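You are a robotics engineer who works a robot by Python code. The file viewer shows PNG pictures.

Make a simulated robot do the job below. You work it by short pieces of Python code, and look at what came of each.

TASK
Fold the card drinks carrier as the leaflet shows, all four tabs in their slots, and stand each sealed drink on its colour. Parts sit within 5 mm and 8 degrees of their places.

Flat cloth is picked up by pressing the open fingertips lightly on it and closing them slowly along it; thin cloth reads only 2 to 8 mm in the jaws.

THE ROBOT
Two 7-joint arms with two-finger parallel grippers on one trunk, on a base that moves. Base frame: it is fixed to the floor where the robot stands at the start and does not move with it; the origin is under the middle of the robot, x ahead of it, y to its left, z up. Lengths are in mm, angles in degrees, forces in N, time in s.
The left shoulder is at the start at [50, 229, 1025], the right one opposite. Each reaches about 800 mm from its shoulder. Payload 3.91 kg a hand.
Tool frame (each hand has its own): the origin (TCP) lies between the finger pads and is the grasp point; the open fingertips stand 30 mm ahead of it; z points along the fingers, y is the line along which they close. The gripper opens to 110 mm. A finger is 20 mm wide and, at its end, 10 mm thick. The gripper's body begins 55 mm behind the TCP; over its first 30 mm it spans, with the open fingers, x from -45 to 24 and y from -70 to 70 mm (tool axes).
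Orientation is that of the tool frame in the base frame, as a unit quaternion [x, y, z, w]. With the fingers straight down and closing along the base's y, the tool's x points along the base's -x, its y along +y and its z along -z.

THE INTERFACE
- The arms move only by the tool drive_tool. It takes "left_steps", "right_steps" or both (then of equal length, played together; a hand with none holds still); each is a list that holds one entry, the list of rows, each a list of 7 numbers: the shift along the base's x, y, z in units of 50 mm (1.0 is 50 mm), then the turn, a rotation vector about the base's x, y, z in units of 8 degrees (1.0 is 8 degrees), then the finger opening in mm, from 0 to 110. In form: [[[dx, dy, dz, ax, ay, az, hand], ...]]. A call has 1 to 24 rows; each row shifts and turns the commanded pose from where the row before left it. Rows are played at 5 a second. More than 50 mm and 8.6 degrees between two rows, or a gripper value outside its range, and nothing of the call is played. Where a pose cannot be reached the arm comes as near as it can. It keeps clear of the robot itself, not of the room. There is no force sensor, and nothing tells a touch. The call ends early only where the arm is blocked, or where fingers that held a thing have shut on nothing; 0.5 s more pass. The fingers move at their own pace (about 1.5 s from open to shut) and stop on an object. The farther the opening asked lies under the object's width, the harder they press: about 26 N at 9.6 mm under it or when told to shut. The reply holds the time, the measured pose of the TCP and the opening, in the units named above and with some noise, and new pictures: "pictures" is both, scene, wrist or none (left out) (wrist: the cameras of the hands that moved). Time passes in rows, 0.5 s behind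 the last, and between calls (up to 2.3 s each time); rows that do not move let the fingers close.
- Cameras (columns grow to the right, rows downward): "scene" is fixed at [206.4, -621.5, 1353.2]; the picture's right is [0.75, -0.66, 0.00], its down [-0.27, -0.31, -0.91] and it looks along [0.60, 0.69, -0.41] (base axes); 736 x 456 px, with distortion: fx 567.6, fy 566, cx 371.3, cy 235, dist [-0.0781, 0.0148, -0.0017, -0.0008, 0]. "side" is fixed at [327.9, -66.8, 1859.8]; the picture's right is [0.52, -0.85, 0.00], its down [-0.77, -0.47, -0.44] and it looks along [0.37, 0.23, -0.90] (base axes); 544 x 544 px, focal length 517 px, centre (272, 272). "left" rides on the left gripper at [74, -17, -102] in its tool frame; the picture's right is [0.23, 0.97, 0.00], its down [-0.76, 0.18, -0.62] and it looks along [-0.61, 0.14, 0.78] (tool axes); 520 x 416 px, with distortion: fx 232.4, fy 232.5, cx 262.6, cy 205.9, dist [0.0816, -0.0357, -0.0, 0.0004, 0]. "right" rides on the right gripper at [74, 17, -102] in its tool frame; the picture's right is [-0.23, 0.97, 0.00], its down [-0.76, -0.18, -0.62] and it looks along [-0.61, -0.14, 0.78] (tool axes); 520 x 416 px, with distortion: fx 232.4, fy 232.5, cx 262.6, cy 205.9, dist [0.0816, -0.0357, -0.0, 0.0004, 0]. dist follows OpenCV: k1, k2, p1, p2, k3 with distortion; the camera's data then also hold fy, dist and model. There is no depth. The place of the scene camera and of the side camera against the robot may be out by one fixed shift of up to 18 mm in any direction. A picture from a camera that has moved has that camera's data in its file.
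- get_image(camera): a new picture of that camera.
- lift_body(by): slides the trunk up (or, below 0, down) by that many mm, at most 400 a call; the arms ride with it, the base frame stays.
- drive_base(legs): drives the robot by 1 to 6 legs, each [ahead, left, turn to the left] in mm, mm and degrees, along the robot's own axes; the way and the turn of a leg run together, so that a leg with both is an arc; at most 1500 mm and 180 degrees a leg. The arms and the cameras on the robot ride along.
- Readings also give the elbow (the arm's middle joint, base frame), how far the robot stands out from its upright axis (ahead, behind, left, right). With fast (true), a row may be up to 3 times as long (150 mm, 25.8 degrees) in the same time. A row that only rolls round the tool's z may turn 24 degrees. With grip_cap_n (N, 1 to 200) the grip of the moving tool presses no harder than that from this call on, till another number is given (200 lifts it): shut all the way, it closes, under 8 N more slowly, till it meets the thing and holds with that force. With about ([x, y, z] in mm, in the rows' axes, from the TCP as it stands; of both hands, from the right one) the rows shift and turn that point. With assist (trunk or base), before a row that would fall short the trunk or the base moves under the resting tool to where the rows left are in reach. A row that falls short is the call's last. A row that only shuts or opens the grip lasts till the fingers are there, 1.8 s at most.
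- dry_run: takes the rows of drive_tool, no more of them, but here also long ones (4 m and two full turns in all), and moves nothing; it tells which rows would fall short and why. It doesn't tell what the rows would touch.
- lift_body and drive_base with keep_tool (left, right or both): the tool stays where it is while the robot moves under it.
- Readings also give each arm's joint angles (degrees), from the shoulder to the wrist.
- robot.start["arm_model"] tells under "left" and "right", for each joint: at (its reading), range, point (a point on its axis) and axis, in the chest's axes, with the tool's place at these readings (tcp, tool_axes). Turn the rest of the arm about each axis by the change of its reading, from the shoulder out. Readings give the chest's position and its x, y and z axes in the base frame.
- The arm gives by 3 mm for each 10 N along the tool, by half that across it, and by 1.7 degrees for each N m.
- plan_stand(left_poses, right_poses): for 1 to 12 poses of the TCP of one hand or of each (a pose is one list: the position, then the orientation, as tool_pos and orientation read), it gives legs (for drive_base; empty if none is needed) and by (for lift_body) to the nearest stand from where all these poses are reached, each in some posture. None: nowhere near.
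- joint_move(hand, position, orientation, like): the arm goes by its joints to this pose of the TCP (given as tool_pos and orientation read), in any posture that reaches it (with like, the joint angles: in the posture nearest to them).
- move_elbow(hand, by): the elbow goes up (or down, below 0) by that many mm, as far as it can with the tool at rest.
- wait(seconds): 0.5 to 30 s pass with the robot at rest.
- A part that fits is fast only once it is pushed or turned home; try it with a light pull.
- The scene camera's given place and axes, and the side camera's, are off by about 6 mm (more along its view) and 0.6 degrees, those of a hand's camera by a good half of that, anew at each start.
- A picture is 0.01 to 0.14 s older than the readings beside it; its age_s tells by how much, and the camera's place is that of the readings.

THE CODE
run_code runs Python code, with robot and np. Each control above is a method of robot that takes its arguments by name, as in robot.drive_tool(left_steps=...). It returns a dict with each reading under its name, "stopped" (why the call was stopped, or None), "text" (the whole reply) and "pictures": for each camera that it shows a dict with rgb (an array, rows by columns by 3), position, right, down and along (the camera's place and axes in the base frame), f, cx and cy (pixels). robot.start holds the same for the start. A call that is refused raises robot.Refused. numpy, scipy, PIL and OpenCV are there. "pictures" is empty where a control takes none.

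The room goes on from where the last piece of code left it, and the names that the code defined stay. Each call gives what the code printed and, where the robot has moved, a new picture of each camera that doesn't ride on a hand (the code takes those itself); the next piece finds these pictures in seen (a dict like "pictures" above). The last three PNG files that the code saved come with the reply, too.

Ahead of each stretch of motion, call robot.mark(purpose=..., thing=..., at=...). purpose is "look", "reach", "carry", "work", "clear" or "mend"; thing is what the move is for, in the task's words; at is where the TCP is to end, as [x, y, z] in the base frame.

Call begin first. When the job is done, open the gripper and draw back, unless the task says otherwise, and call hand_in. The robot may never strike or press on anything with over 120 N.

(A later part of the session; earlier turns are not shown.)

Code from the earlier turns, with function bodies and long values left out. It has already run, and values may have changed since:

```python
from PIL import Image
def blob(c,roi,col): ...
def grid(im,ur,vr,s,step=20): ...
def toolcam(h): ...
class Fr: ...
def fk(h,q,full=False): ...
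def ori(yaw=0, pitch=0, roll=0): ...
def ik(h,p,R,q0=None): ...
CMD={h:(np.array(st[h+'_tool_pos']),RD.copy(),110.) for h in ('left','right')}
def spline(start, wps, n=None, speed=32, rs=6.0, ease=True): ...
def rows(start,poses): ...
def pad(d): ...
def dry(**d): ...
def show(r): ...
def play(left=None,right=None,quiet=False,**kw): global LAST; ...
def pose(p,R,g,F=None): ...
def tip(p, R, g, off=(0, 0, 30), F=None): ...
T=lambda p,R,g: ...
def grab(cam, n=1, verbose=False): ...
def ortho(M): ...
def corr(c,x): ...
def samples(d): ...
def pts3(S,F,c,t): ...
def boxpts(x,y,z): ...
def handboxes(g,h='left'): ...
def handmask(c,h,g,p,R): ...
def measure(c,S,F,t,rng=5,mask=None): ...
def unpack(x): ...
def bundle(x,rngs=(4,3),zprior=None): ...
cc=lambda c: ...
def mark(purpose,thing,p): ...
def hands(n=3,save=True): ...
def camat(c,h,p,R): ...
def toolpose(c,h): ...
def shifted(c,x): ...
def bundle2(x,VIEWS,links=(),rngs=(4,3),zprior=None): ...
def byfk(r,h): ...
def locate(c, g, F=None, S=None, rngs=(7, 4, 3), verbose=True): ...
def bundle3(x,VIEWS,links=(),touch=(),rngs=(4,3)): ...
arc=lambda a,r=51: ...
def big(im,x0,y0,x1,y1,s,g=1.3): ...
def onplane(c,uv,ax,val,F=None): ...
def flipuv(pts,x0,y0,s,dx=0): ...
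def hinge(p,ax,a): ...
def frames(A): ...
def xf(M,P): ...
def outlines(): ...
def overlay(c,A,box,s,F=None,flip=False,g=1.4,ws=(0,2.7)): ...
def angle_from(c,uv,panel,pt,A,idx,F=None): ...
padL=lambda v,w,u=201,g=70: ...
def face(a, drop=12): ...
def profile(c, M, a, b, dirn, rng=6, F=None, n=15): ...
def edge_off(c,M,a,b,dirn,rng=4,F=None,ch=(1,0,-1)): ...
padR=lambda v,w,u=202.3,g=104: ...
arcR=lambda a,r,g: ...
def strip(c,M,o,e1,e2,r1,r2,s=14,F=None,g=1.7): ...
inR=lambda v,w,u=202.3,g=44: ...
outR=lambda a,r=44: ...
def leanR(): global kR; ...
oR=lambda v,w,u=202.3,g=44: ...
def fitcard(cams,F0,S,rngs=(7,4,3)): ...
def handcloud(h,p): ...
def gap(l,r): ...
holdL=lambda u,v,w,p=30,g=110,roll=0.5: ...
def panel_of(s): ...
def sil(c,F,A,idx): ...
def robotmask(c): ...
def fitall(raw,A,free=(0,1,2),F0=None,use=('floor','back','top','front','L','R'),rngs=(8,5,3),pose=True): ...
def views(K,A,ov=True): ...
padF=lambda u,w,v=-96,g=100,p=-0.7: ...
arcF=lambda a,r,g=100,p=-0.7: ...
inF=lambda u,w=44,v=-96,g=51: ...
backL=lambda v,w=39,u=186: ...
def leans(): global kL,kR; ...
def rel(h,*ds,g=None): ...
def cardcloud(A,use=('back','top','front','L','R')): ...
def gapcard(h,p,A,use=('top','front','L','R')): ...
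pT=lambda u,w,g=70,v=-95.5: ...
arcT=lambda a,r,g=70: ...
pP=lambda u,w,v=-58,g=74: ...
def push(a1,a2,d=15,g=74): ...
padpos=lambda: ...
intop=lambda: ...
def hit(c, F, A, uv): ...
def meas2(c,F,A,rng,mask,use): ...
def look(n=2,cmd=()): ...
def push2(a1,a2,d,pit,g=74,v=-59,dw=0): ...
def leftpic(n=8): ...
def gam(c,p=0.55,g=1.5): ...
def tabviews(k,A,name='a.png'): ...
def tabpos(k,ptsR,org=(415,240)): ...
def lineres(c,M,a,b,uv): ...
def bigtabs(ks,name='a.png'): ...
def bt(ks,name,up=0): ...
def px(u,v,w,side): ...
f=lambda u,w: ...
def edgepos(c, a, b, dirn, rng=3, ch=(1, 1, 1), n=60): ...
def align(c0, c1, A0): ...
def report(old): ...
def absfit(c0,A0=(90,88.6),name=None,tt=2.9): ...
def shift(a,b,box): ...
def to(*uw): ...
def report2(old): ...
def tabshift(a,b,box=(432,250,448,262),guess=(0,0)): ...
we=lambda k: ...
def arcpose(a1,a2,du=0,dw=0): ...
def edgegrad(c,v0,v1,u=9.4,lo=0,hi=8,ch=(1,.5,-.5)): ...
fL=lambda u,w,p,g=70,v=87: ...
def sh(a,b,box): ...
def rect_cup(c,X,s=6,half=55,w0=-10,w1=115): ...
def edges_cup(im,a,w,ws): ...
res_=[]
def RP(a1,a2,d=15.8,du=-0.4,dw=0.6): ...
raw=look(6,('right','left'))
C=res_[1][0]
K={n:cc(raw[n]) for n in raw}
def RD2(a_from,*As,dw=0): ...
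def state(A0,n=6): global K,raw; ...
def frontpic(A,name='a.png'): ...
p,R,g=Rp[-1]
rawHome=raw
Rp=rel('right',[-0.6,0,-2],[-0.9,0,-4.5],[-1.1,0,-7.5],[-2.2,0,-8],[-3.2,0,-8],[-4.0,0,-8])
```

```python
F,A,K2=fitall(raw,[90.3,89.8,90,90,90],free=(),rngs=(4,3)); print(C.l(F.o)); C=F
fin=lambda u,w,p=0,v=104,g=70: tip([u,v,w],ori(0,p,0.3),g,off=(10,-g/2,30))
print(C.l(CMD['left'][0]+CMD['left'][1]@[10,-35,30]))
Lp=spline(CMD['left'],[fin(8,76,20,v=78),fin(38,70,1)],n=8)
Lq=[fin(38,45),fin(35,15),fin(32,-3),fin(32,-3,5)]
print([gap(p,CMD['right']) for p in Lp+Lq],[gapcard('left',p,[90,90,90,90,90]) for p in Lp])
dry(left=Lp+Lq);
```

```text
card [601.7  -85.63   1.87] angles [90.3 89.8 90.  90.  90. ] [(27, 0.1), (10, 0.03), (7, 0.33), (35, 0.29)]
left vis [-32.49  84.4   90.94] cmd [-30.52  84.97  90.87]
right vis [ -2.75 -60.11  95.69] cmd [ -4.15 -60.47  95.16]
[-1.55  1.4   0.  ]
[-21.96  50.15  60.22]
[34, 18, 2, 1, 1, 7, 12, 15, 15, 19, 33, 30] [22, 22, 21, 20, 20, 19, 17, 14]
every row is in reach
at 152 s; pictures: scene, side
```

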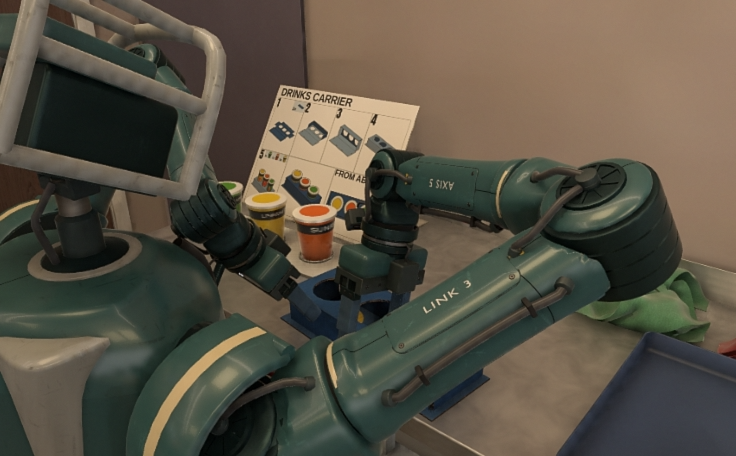

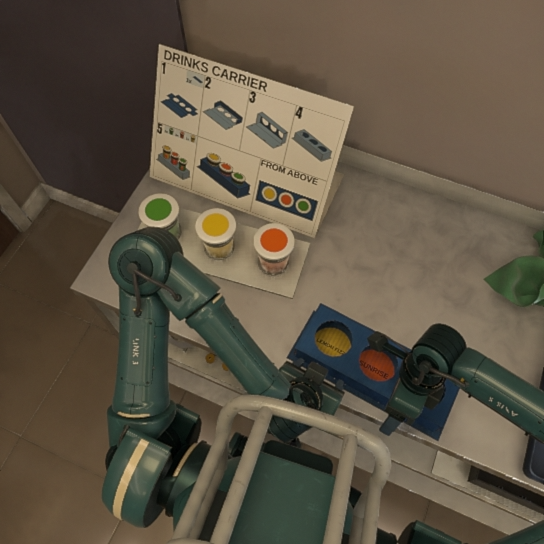

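```python
C=Fr(res_[1][0].w([-1.1,0.5,0]),1.97)
fin=lambda u,w,p=0,v=103,g=90: tip([u,v,w],ori(0,p,0.3),g,off=(10,-g/2,30))
Lp=spline(CMD['left'],[fin(-12,68,27,v=88),fin(18,70,12,v=102),fin(38,64,1)],n=9)+[fin(38,52),fin(37,36)]
print([gap(p,CMD['right']) for p in Lp],[gapcard('left',p,[90,90,90,90,90]) for p in Lp])
r=dry(left=Lp); assert 'every row' in r['text'] and min(gap(p,CMD['right']) for p in Lp)>15
Lp=Lp[:9]
mark('reach','top panel of the card carrier',Lp)
r=play(left=Lp)
raw=look(6,('left',)); K={q:cc(raw[q]) for q in raw}; views(K,[90.3,89.8,90,90,90])
```

```text
[40, 31, 22, 17, 20, 22, 23, 23, 23, 23, 23] [23, 23, 21, 17, 14, 14, 13, 10, 8, 4, 3]
every row is in reach
left tcp [ 48.28 146.53  94.85] err [ 0.81 -1.31  0.45] rot [-0.09  0.08 -0.02] grip 90.1 q [ 120.   32. -101.  112.  -66.   86. -108.]
right tcp [ -5.09 -61.16  97.55] err [-0.38 -1.59  2.39] rot [ 0.17 -0.78  0.04] grip 73.7 q [ 130.   36. -111.  119.  -46.   82.  -13.]
t 154.4 stopped None chest [281.2, -73.2, 1025.5]
at 154 s; pictures: scene, side, a.png, b.png, c.png
```

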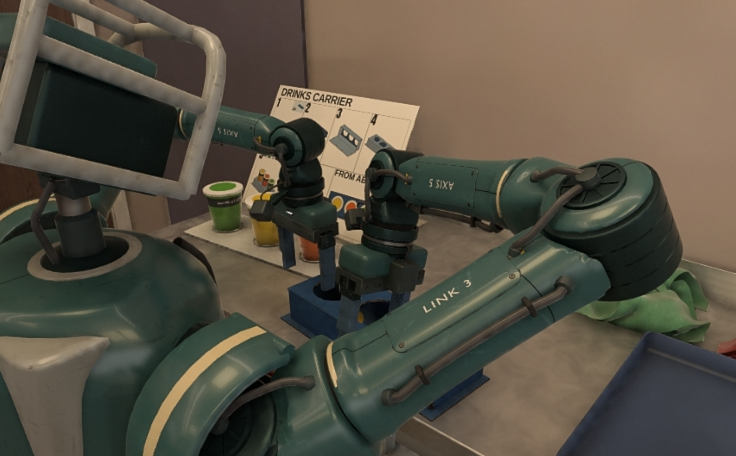

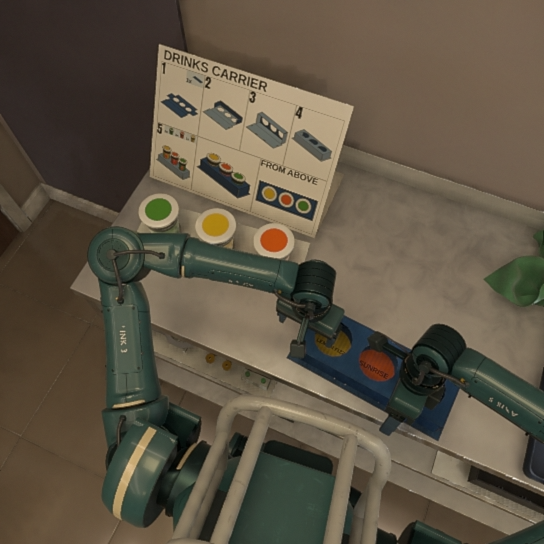

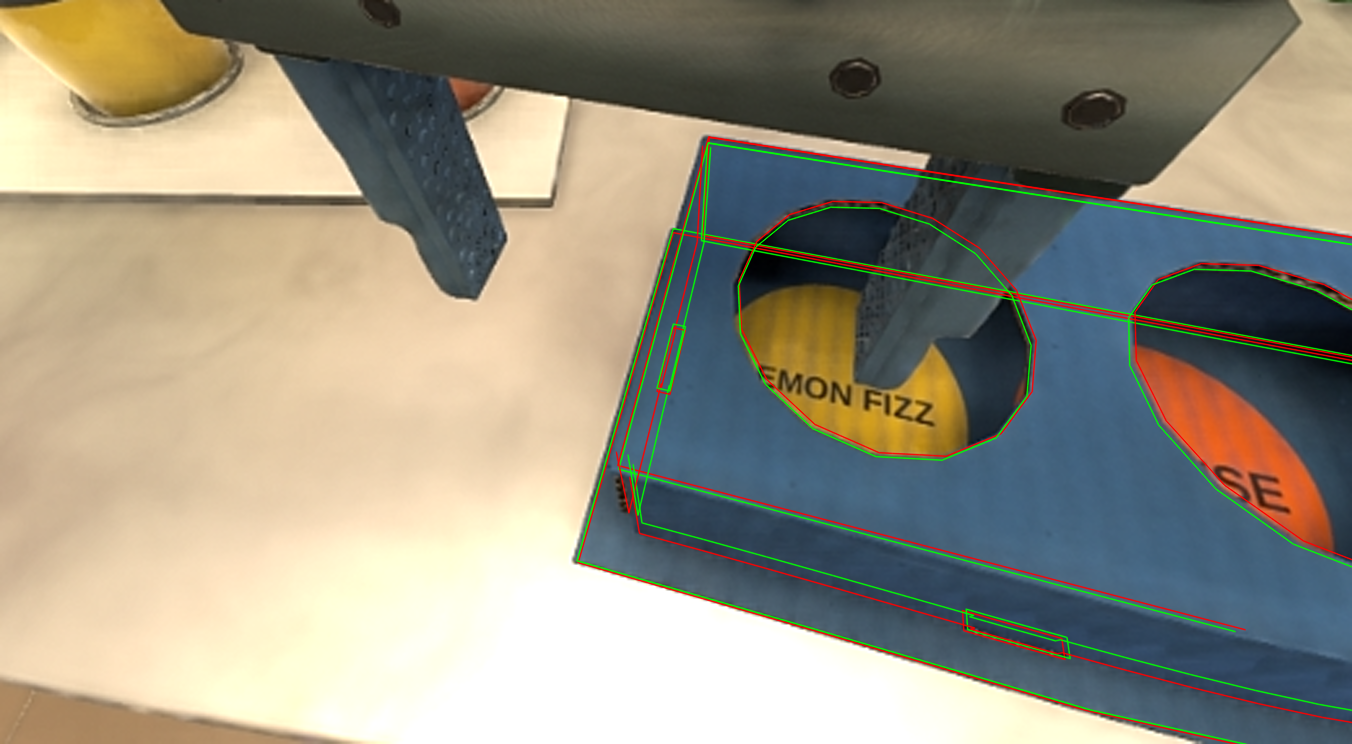

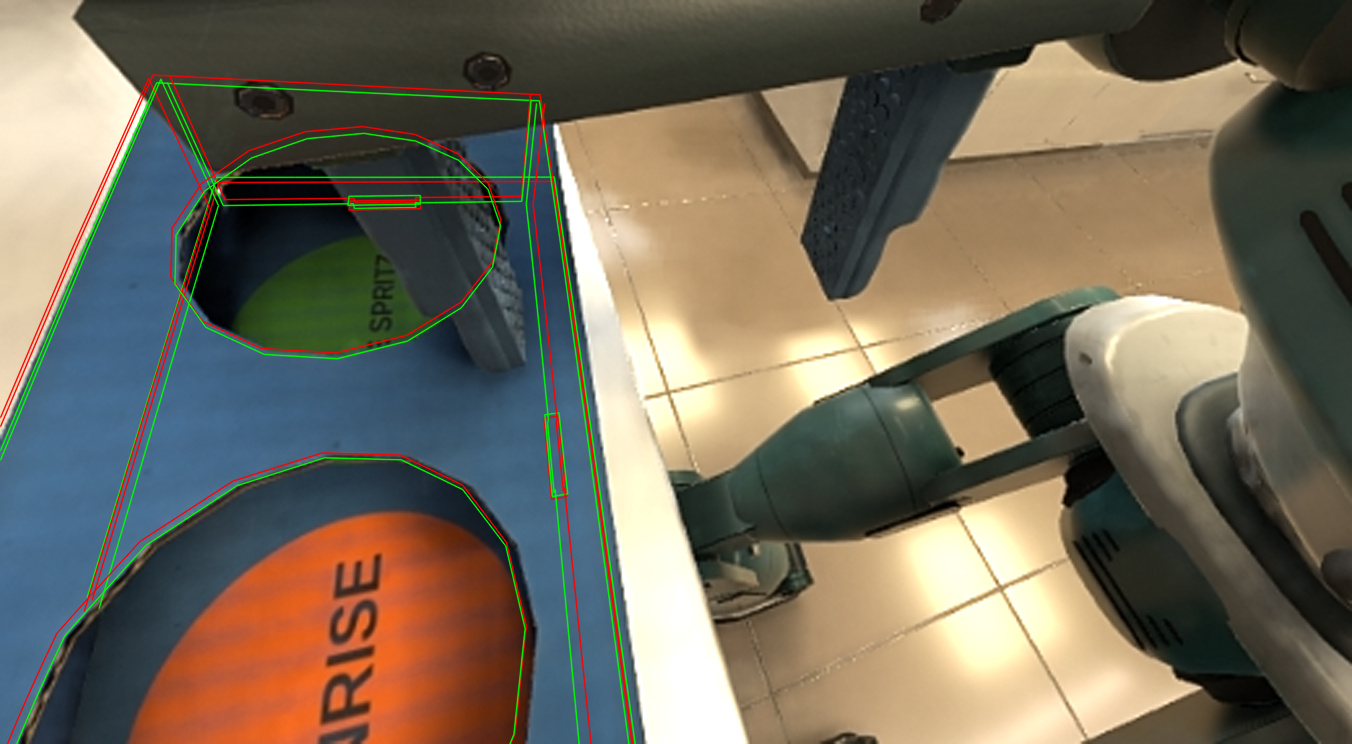

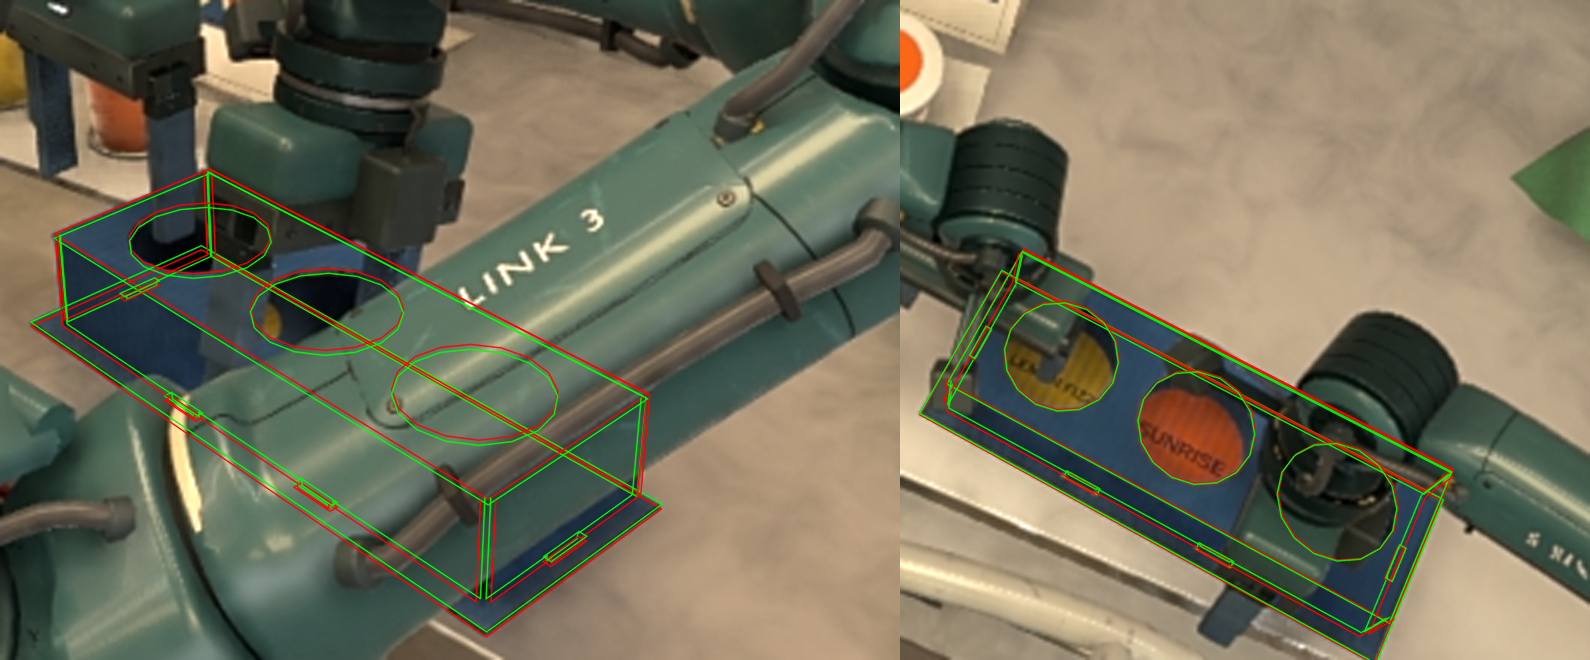

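```python
rawPre=raw
Lp=[fin(38,48),fin(36,26),fin(33.5,10),fin(32,3),fin(32,-2.5),fin(32,-3,1.2),fin(32,-3,2.6),fin(32,-3,3.6),fin(32,-3,4.5),fin(32,-3,5.2)]
Rp=[CMD['right']]*4+rel('right',[0.5,0,1.5],[1.0,0,3.2],[1.0,0,3.4],[0.3,0,3.4],[-0.4,0,3.4],[-0.8,0,3.4])
mark('work','top panel of the card carrier',Lp)
r=play(left=Lp,right=Rp)
a=state((91.3,88.7),10); views(K,[*a,90,90,90])
```

```text
left tcp [ 39.13 148.05  32.25] err [-0.11  0.21  4.24] rot [-1.19  0.63  0.28] grip 89.6 q [ 116.   34. -106.  121.  -77.   76. -102.]
right tcp [ -6.18 -60.92  99.25] err [-0.67 -1.35  0.69] rot [-0.01 -0.46 -0.1 ] grip 74.0 q [ 130.   36. -111.  119.  -46.   83.  -13.]
t 156.7 stopped None chest [280.8, -73.2, 1025.0]
rear edge -1.57 cmd [ -5.51 -59.57  98.56]
a1 a2 rd rh cr [91.   89.48 40.79 36.52  1.1 ] +- [0.16 0.3  0.04 0.03 0.08] cam [ 1.37  0.75 -1.78 -0.38  0.06  0.22] [0.1, 0.11, 0.19, 0.2, 0.1, 0.15]
at 157 s; pictures: scene, side, a.png, b.png, c.png
```

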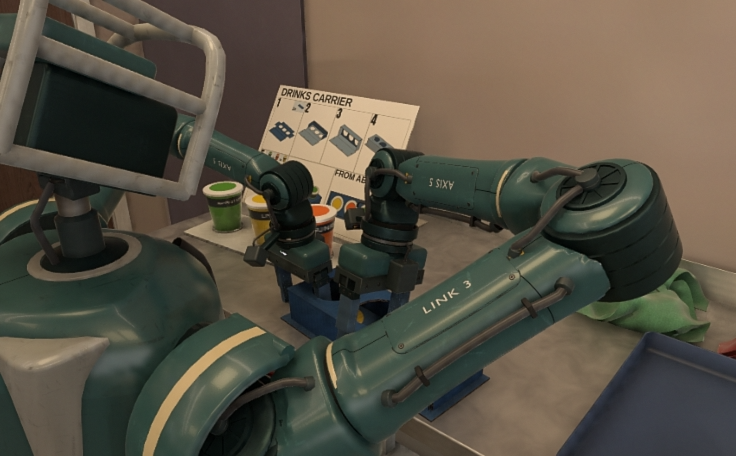

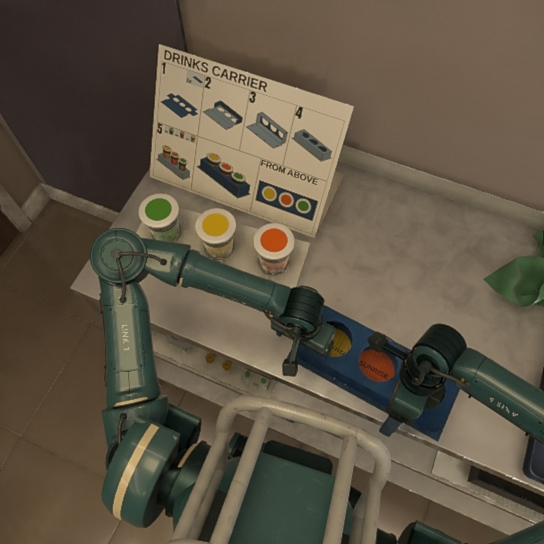

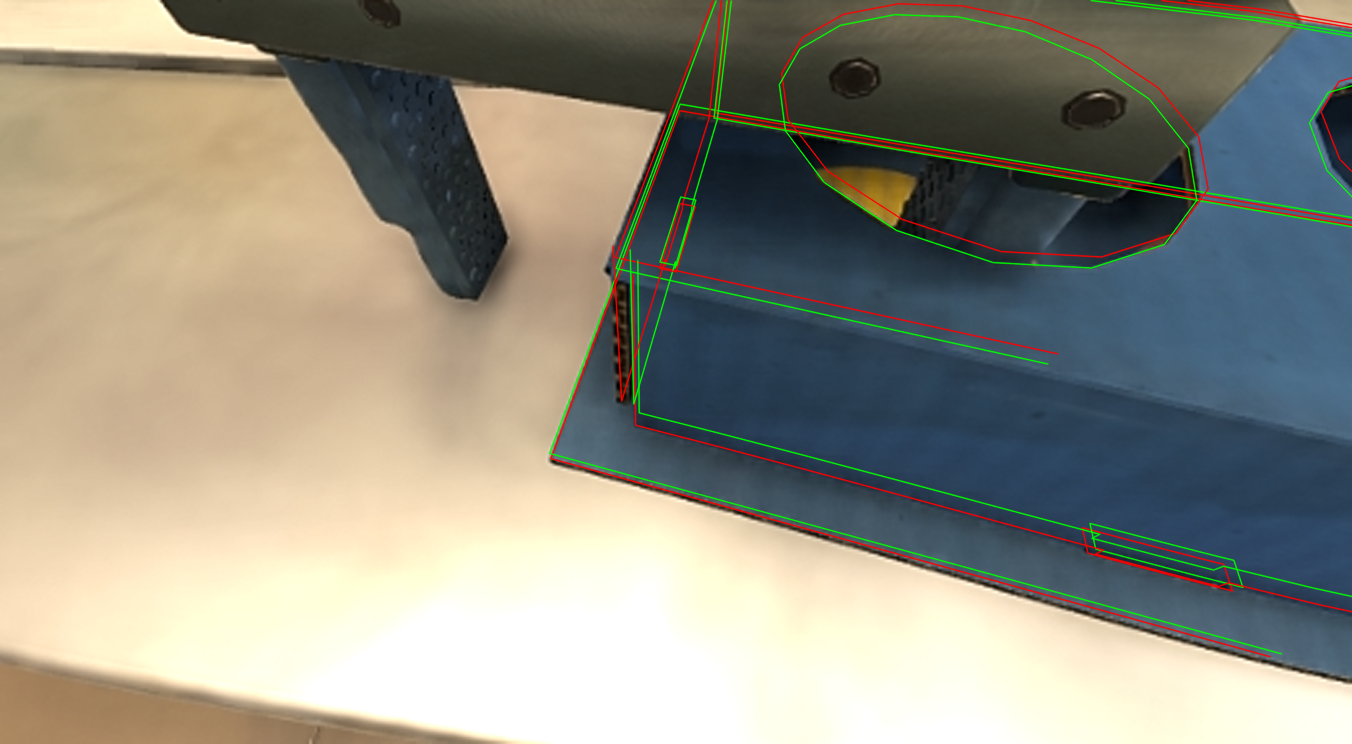

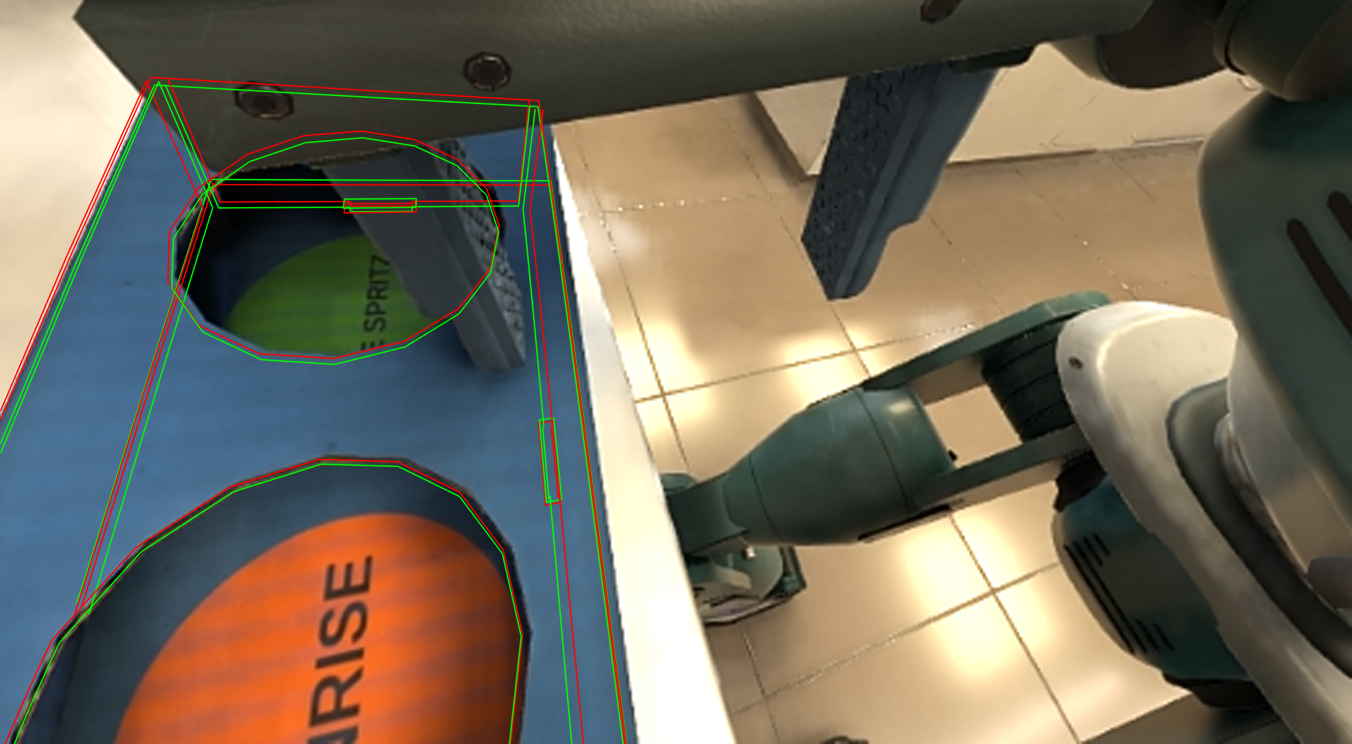

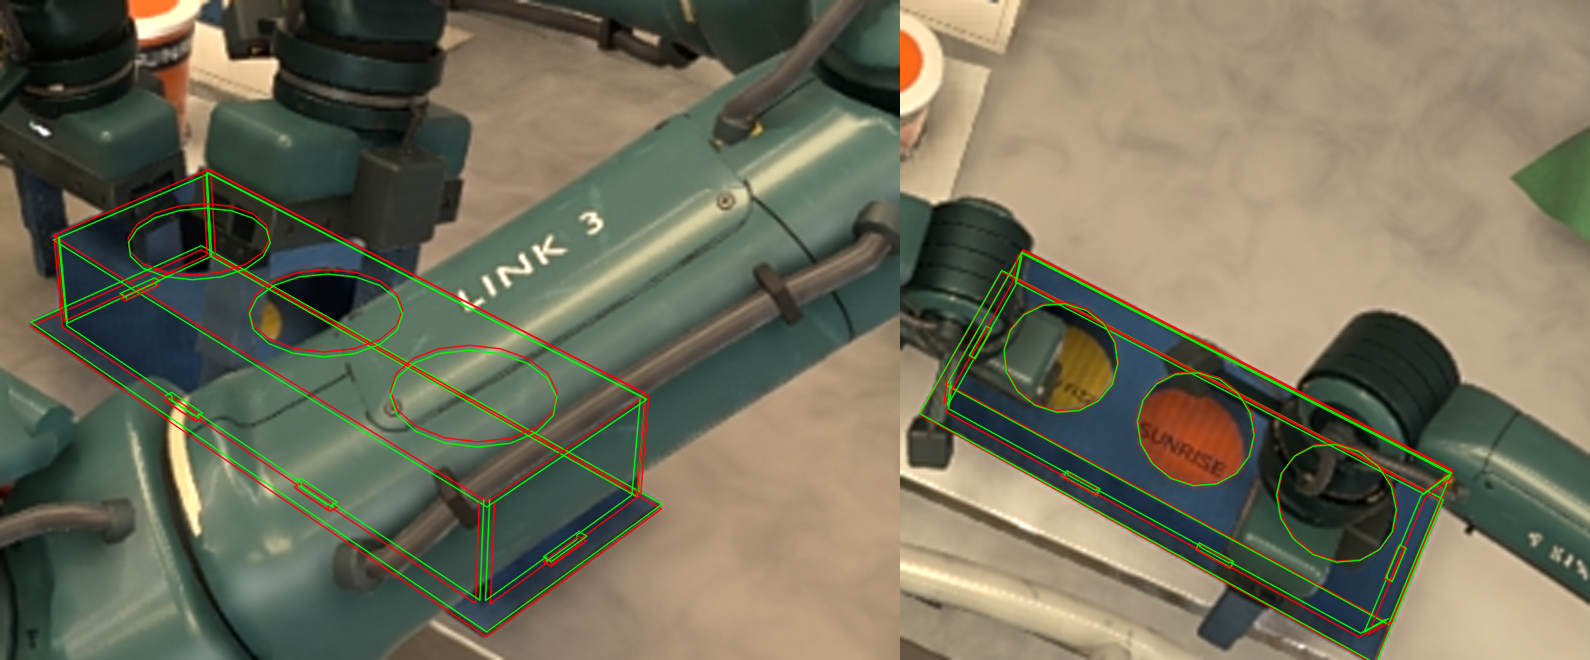

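```python
rawS1=raw; KS1=K
Lp=[fin(32,-3,6.2),fin(31.8,-3,7.0),fin(31.6,-3,7.4)]
Rp=rel('right',[-0.2,0,0.2],[-0.4,0,0.3],[-0.5,0,0.3])
mark('work','top panel of the card carrier',Lp)
r=play(left=Lp,right=Rp)
a=state((91.8,88.5),10); views(K,[*a,90,90,90])
def diffs(r0):
    for nm,box in (('floor corner',(200,292,230,318)),('wall corner',(230,272,246,290)),('top corner',(225,222,245,245)),('hole',(308,192,345,220))): print('left',nm,sh(r0['left'],raw['left'],box))
    for nm,box in (('hole',(60,205,80,260)),('rear',(10,200,60,280)),('text',(150,345,195,410))): print('right',nm,sh(r0['right'],raw['right'],box))
diffs(rawS1)
```

```text
left tcp [ 39.02 147.75  32.65] err [ 1.36 -0.09  4.38] rot [-1.59  0.65  0.36] grip 89.4 q [ 116.   34. -107.  122.  -79.   75. -100.]
right tcp [ -6.94 -59.59  97.85] err [-0.93 -0.03 -1.01] rot [-0.09 -0.37 -0.17] grip 73.7 q [ 130.   36. -111.  119.  -46.   83.  -13.]
t 157.5 stopped None chest [281.1, -73.1, 1025.0]
rear edge -1.86 cmd [ -6.01 -59.57  98.86]
a1 a2 rd rh cr [91.58 89.76 40.74 36.5   1.11] +- [0.19 0.29 0.05 0.03 0.08] cam [ 1.91  1.07 -2.15 -0.63  0.13  0.19] [0.09, 0.1, 0.11, 0.19, 0.11, 0.09]
left floor corner [-1.88  1.25]
left wall corner [-1.62  0.99]
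left top corner [-0.42 -1.54]
left hole [0.4  0.52]
right hole [-0.43 -0.6 ]
right rear [-0.93 -0.19]
right text [-0.37  0.32]
at 158 s; pictures: scene, side, a.png, b.png, c.png
```

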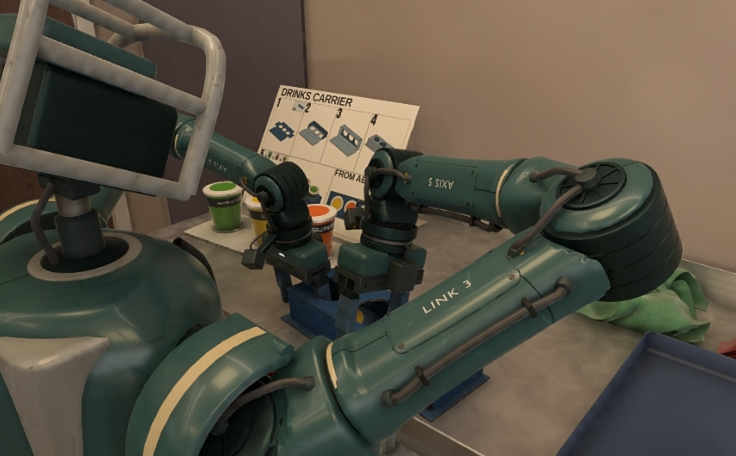

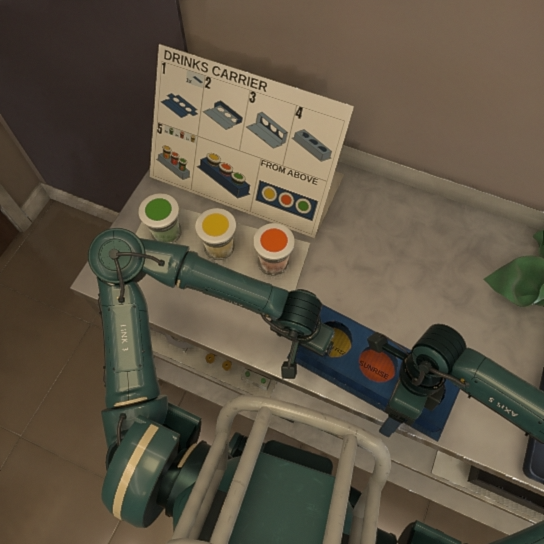

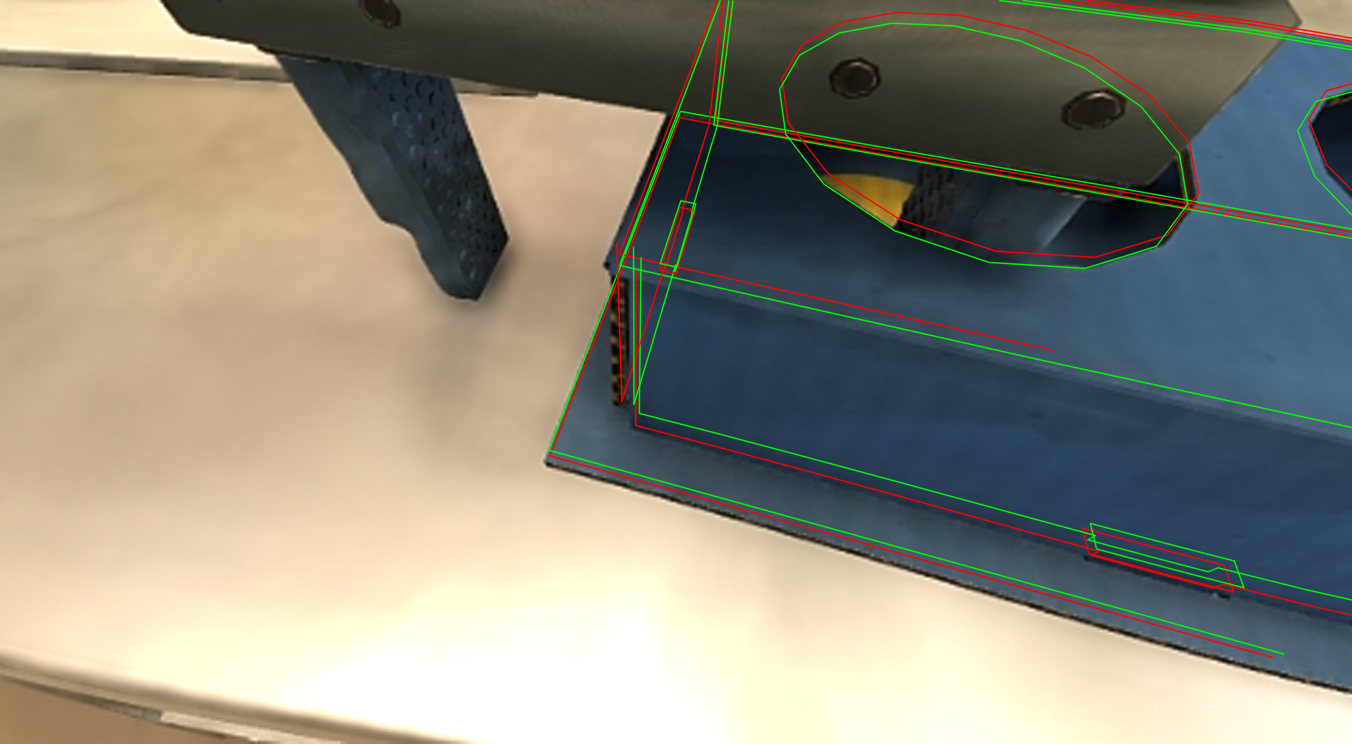

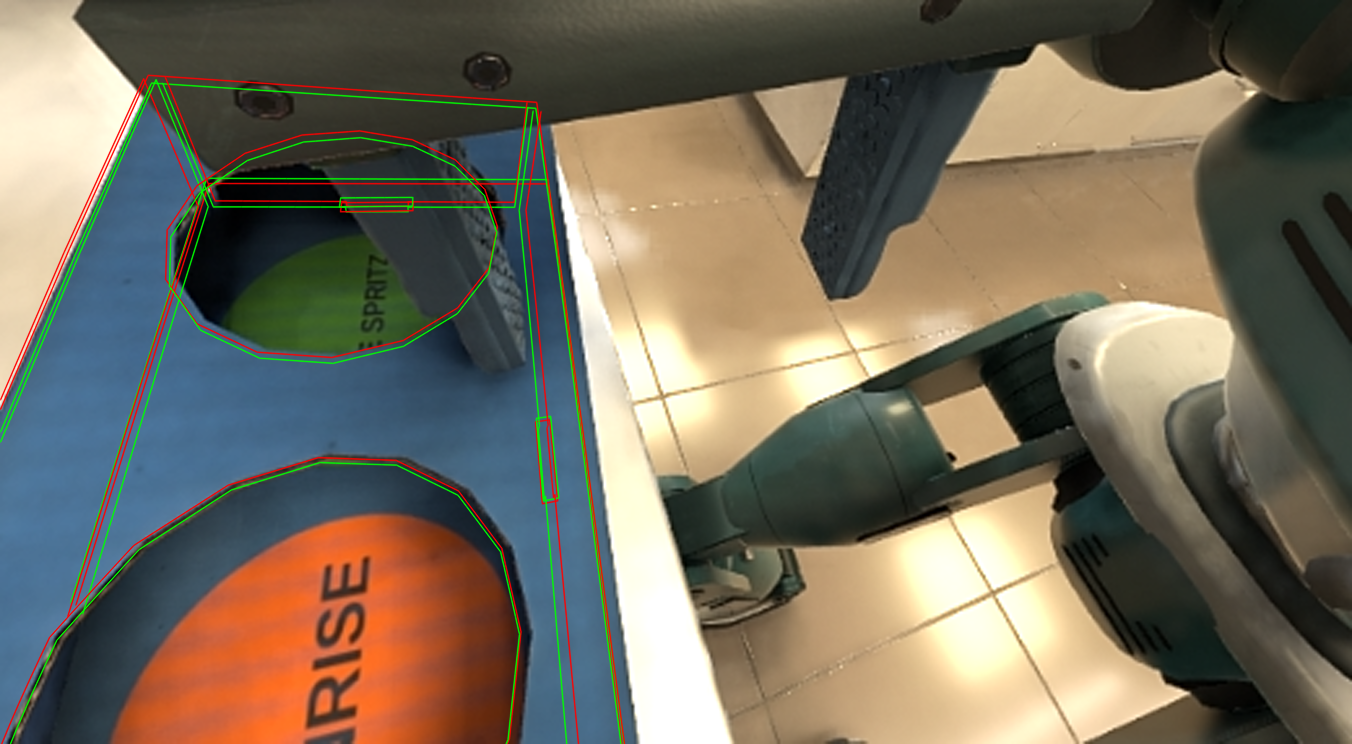

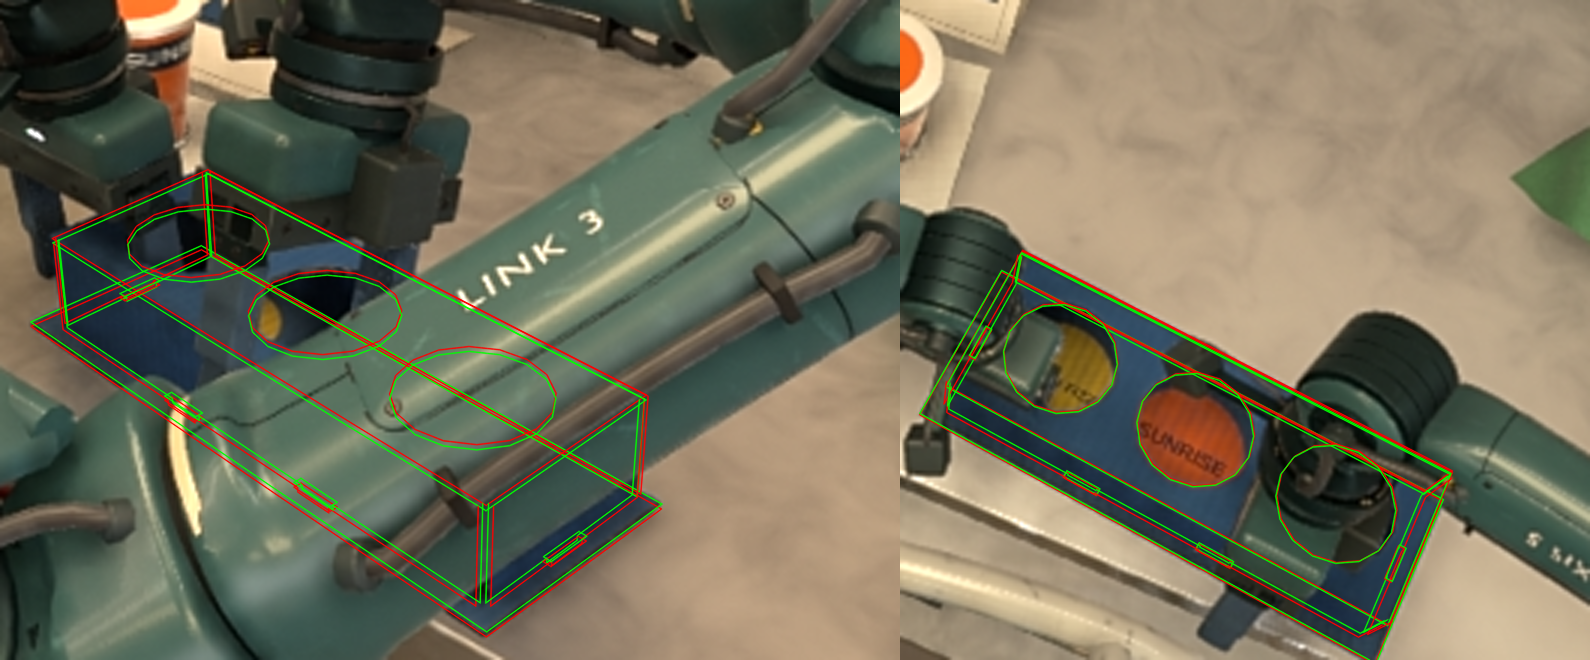

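```python
B=(195,215,520,400)
Image.fromarray(np.vstack([big(gam(q['left'],0.6,2.0)['rgb'][::-1,::-1],*B,4,1) for q in (rawS1,raw)])).save('a.png')
Image.fromarray(np.hstack([big(gam(q['scene'],0.6,2.0)['rgb'],400,340,510,430,8,1) for q in (rawPre,raw)])).save('b.png')
def sh2(a,b,box):
    f=lambda c: dict(rgb=c['rgb'][::-1,::-1]); return sh(f(a),f(b),box)
for q in (rawS1,raw):
    print([sh2(rawPre['scene'],q['scene'],b) for b in ((420,405,445,425),(478,370,497,390),(275,310,292,328),(560,270,700,340))])
    print([sh2(rawPre['side'],q['side'],b) for b in ((428,425,448,443),(450,385,468,405),(180,100,330,160))])
print(align(KS1['right'],K['right'],[91,89.5,90,90,90]))
```

```text
[array([0.11, 0.14]), array([0.03, 0.01]), array([-0.02,  0.14]), array([0.19, 0.35])]
[array([-0.  ,  0.27]), array([0.24, 0.33]), array([ 0.01, -0.02])]
[array([0.01, 0.14]), array([ 0.11, -0.34]), array([-0.08,  0.16]), array([-0.03,  0.15])]
[array([0.02, 0.45]), array([0.27, 0.71]), array([ 0.01, -0.02])]
[-0.42 -0.02 -0.66 -0.15  0.1  -0.06  0.43  0.01]
at 158 s; pictures: a.png, b.png
```

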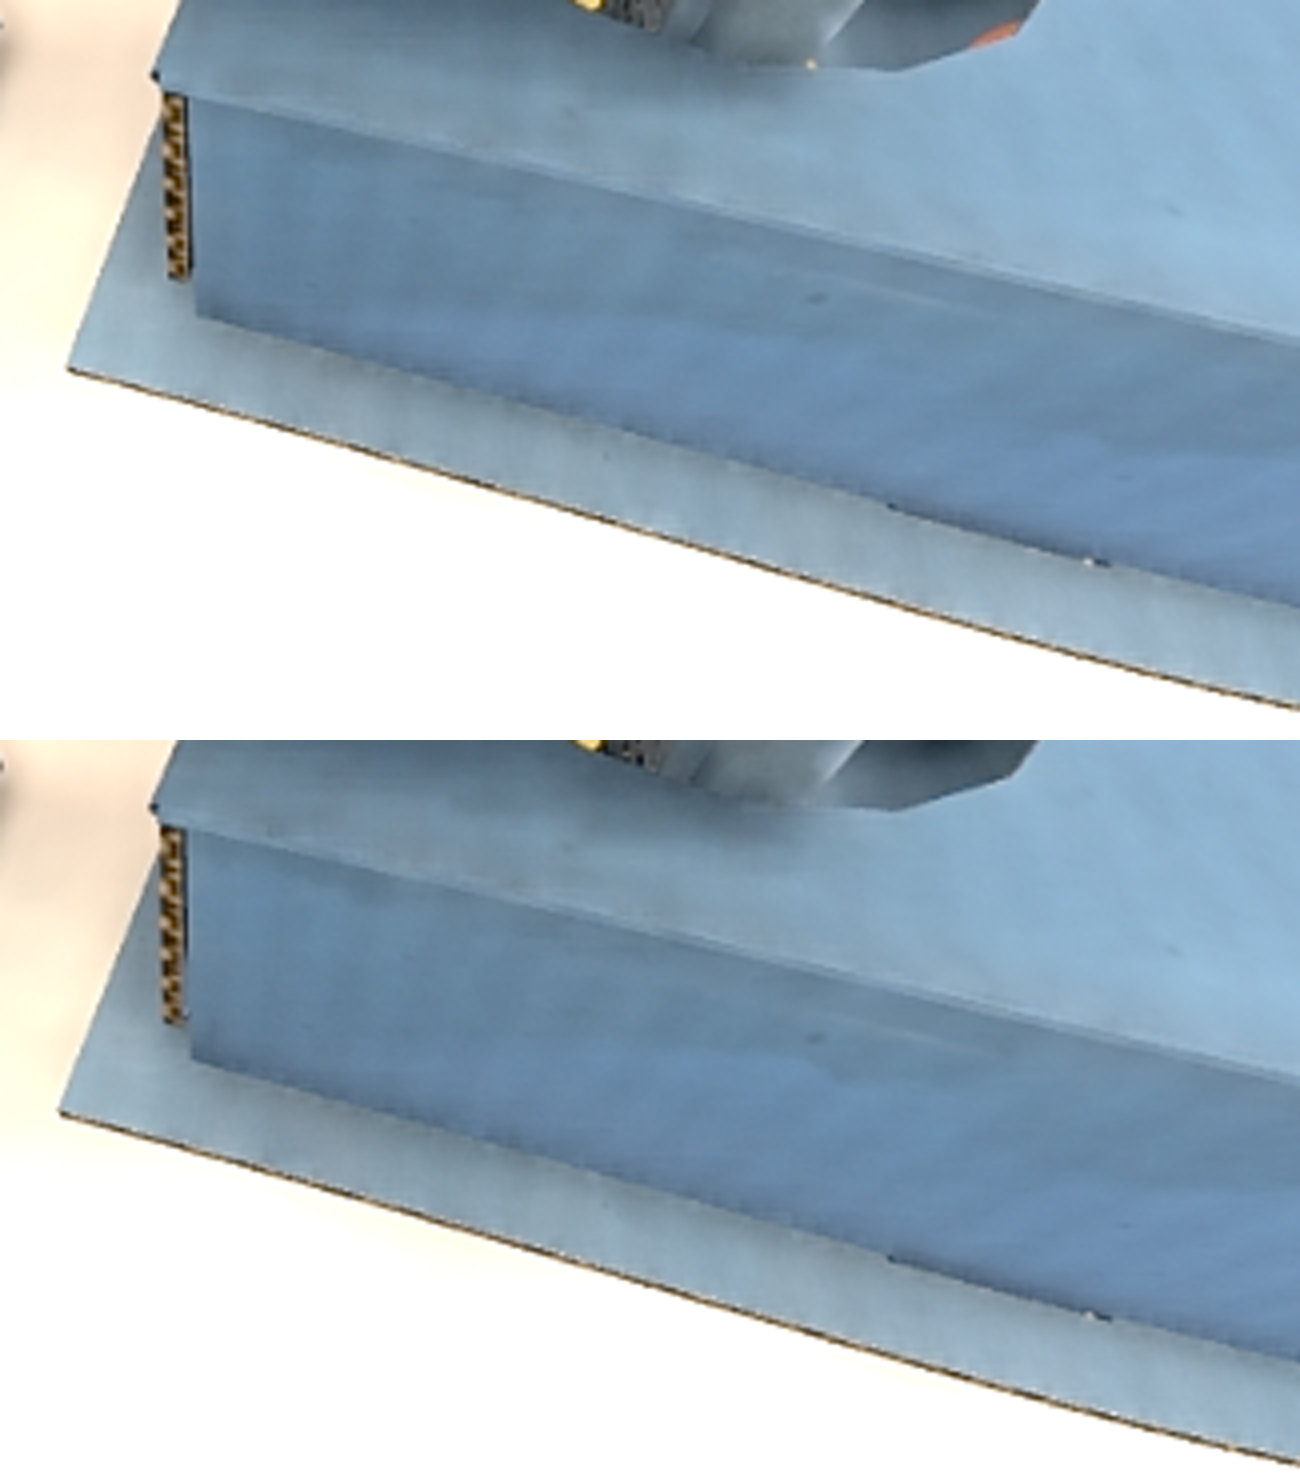

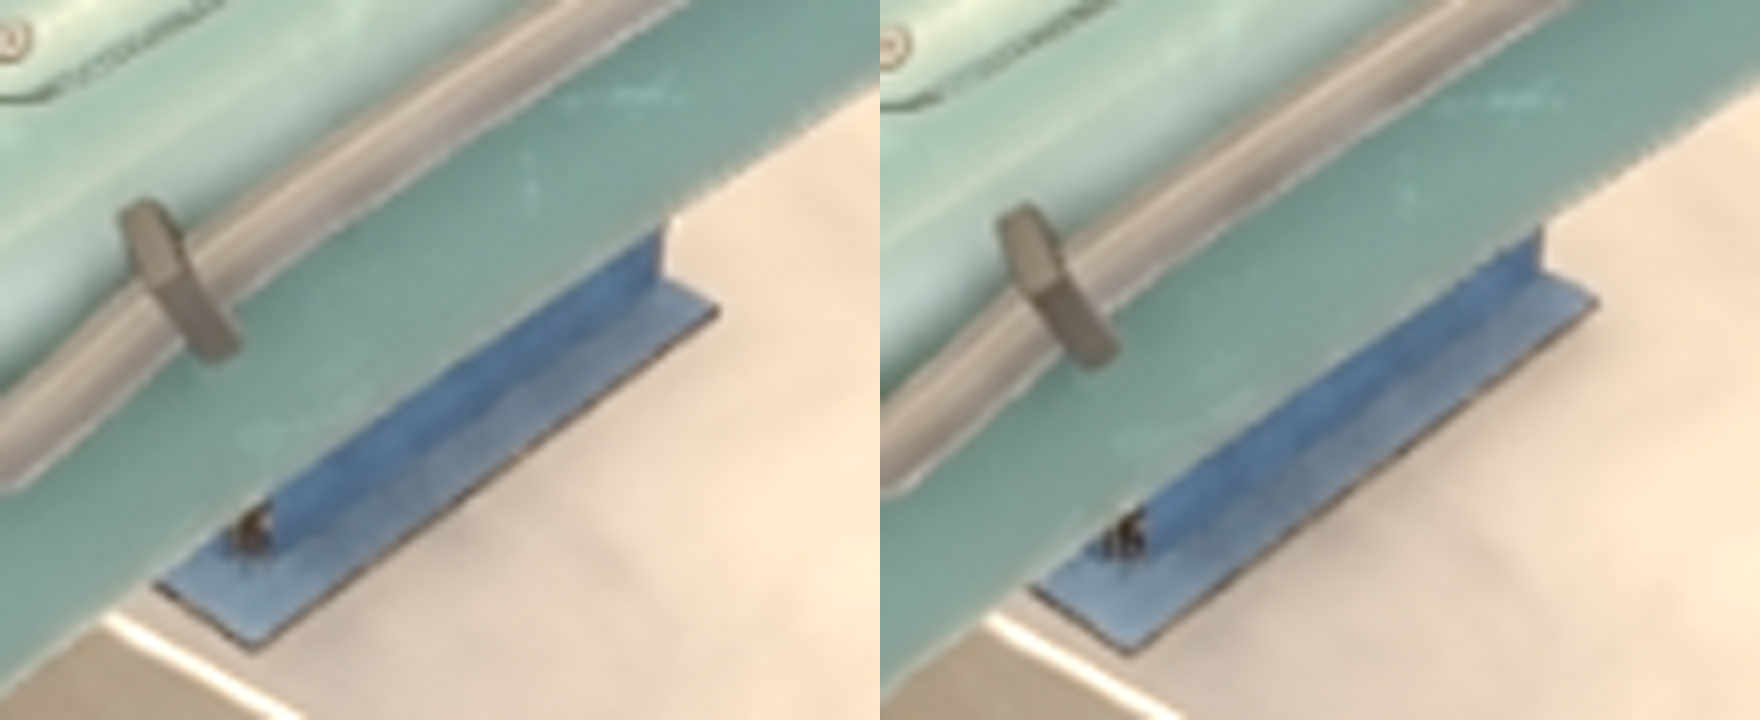

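```python
rawS2=raw; KS2=K
Rp=rel('right',[0.5,0,3],[1.5,-1,7])
mark('reach','corner of the card carrier',Rp)
r=play(right=Rp)
a=state((91.5,89.5),10); diffs(rawS2)
Image.fromarray(np.vstack([big(gam(q['left'],0.6,2.0)['rgb'][::-1,::-1],*B,4,1) for q in (rawS2,raw)])).save('a.png')
Image.fromarray(big(raw['right']['rgb'][::-1,::-1],0,150,300,416,4)).save('b.png')
```

```text
left tcp [ 38.81 147.56  32.75] err [ 1.16 -0.28  4.48] rot [-1.6   0.43  0.47] grip 89.5 q [ 116.   34. -107.  122.  -79.   75. -100.]
right tcp [ -6.11 -61.62 104.95] err [-1.6  -1.06 -0.91] rot [-0.07 -0.05 -0.01] grip 73.7 q [ 130.   36. -110.  118.  -45.   84.  -13.]
t 158.2 stopped None chest [281.1, -73.2, 1025.0]
rear edge -2.13 cmd [ -4.51 -60.57 105.86]
a1 a2 rd rh cr [91.7  89.8  40.75 36.5   1.05] +- [0.21 0.3  0.05 0.03 0.08] cam [ 1.34  2.04 -4.09 -0.8   0.17  0.23] [0.1, 0.1, 0.19, 0.12, 0.19, 0.13]
left floor corner [0.11 0.29]
left wall corner [0.06 0.25]
left top corner [0.11 0.15]
left hole [-0.15 -0.08]
right hole [2.77 4.85]
right rear [ 7.51 -2.92]
right text [-0.72  2.71]
at 158 s; pictures: scene, side, a.png, b.png
```

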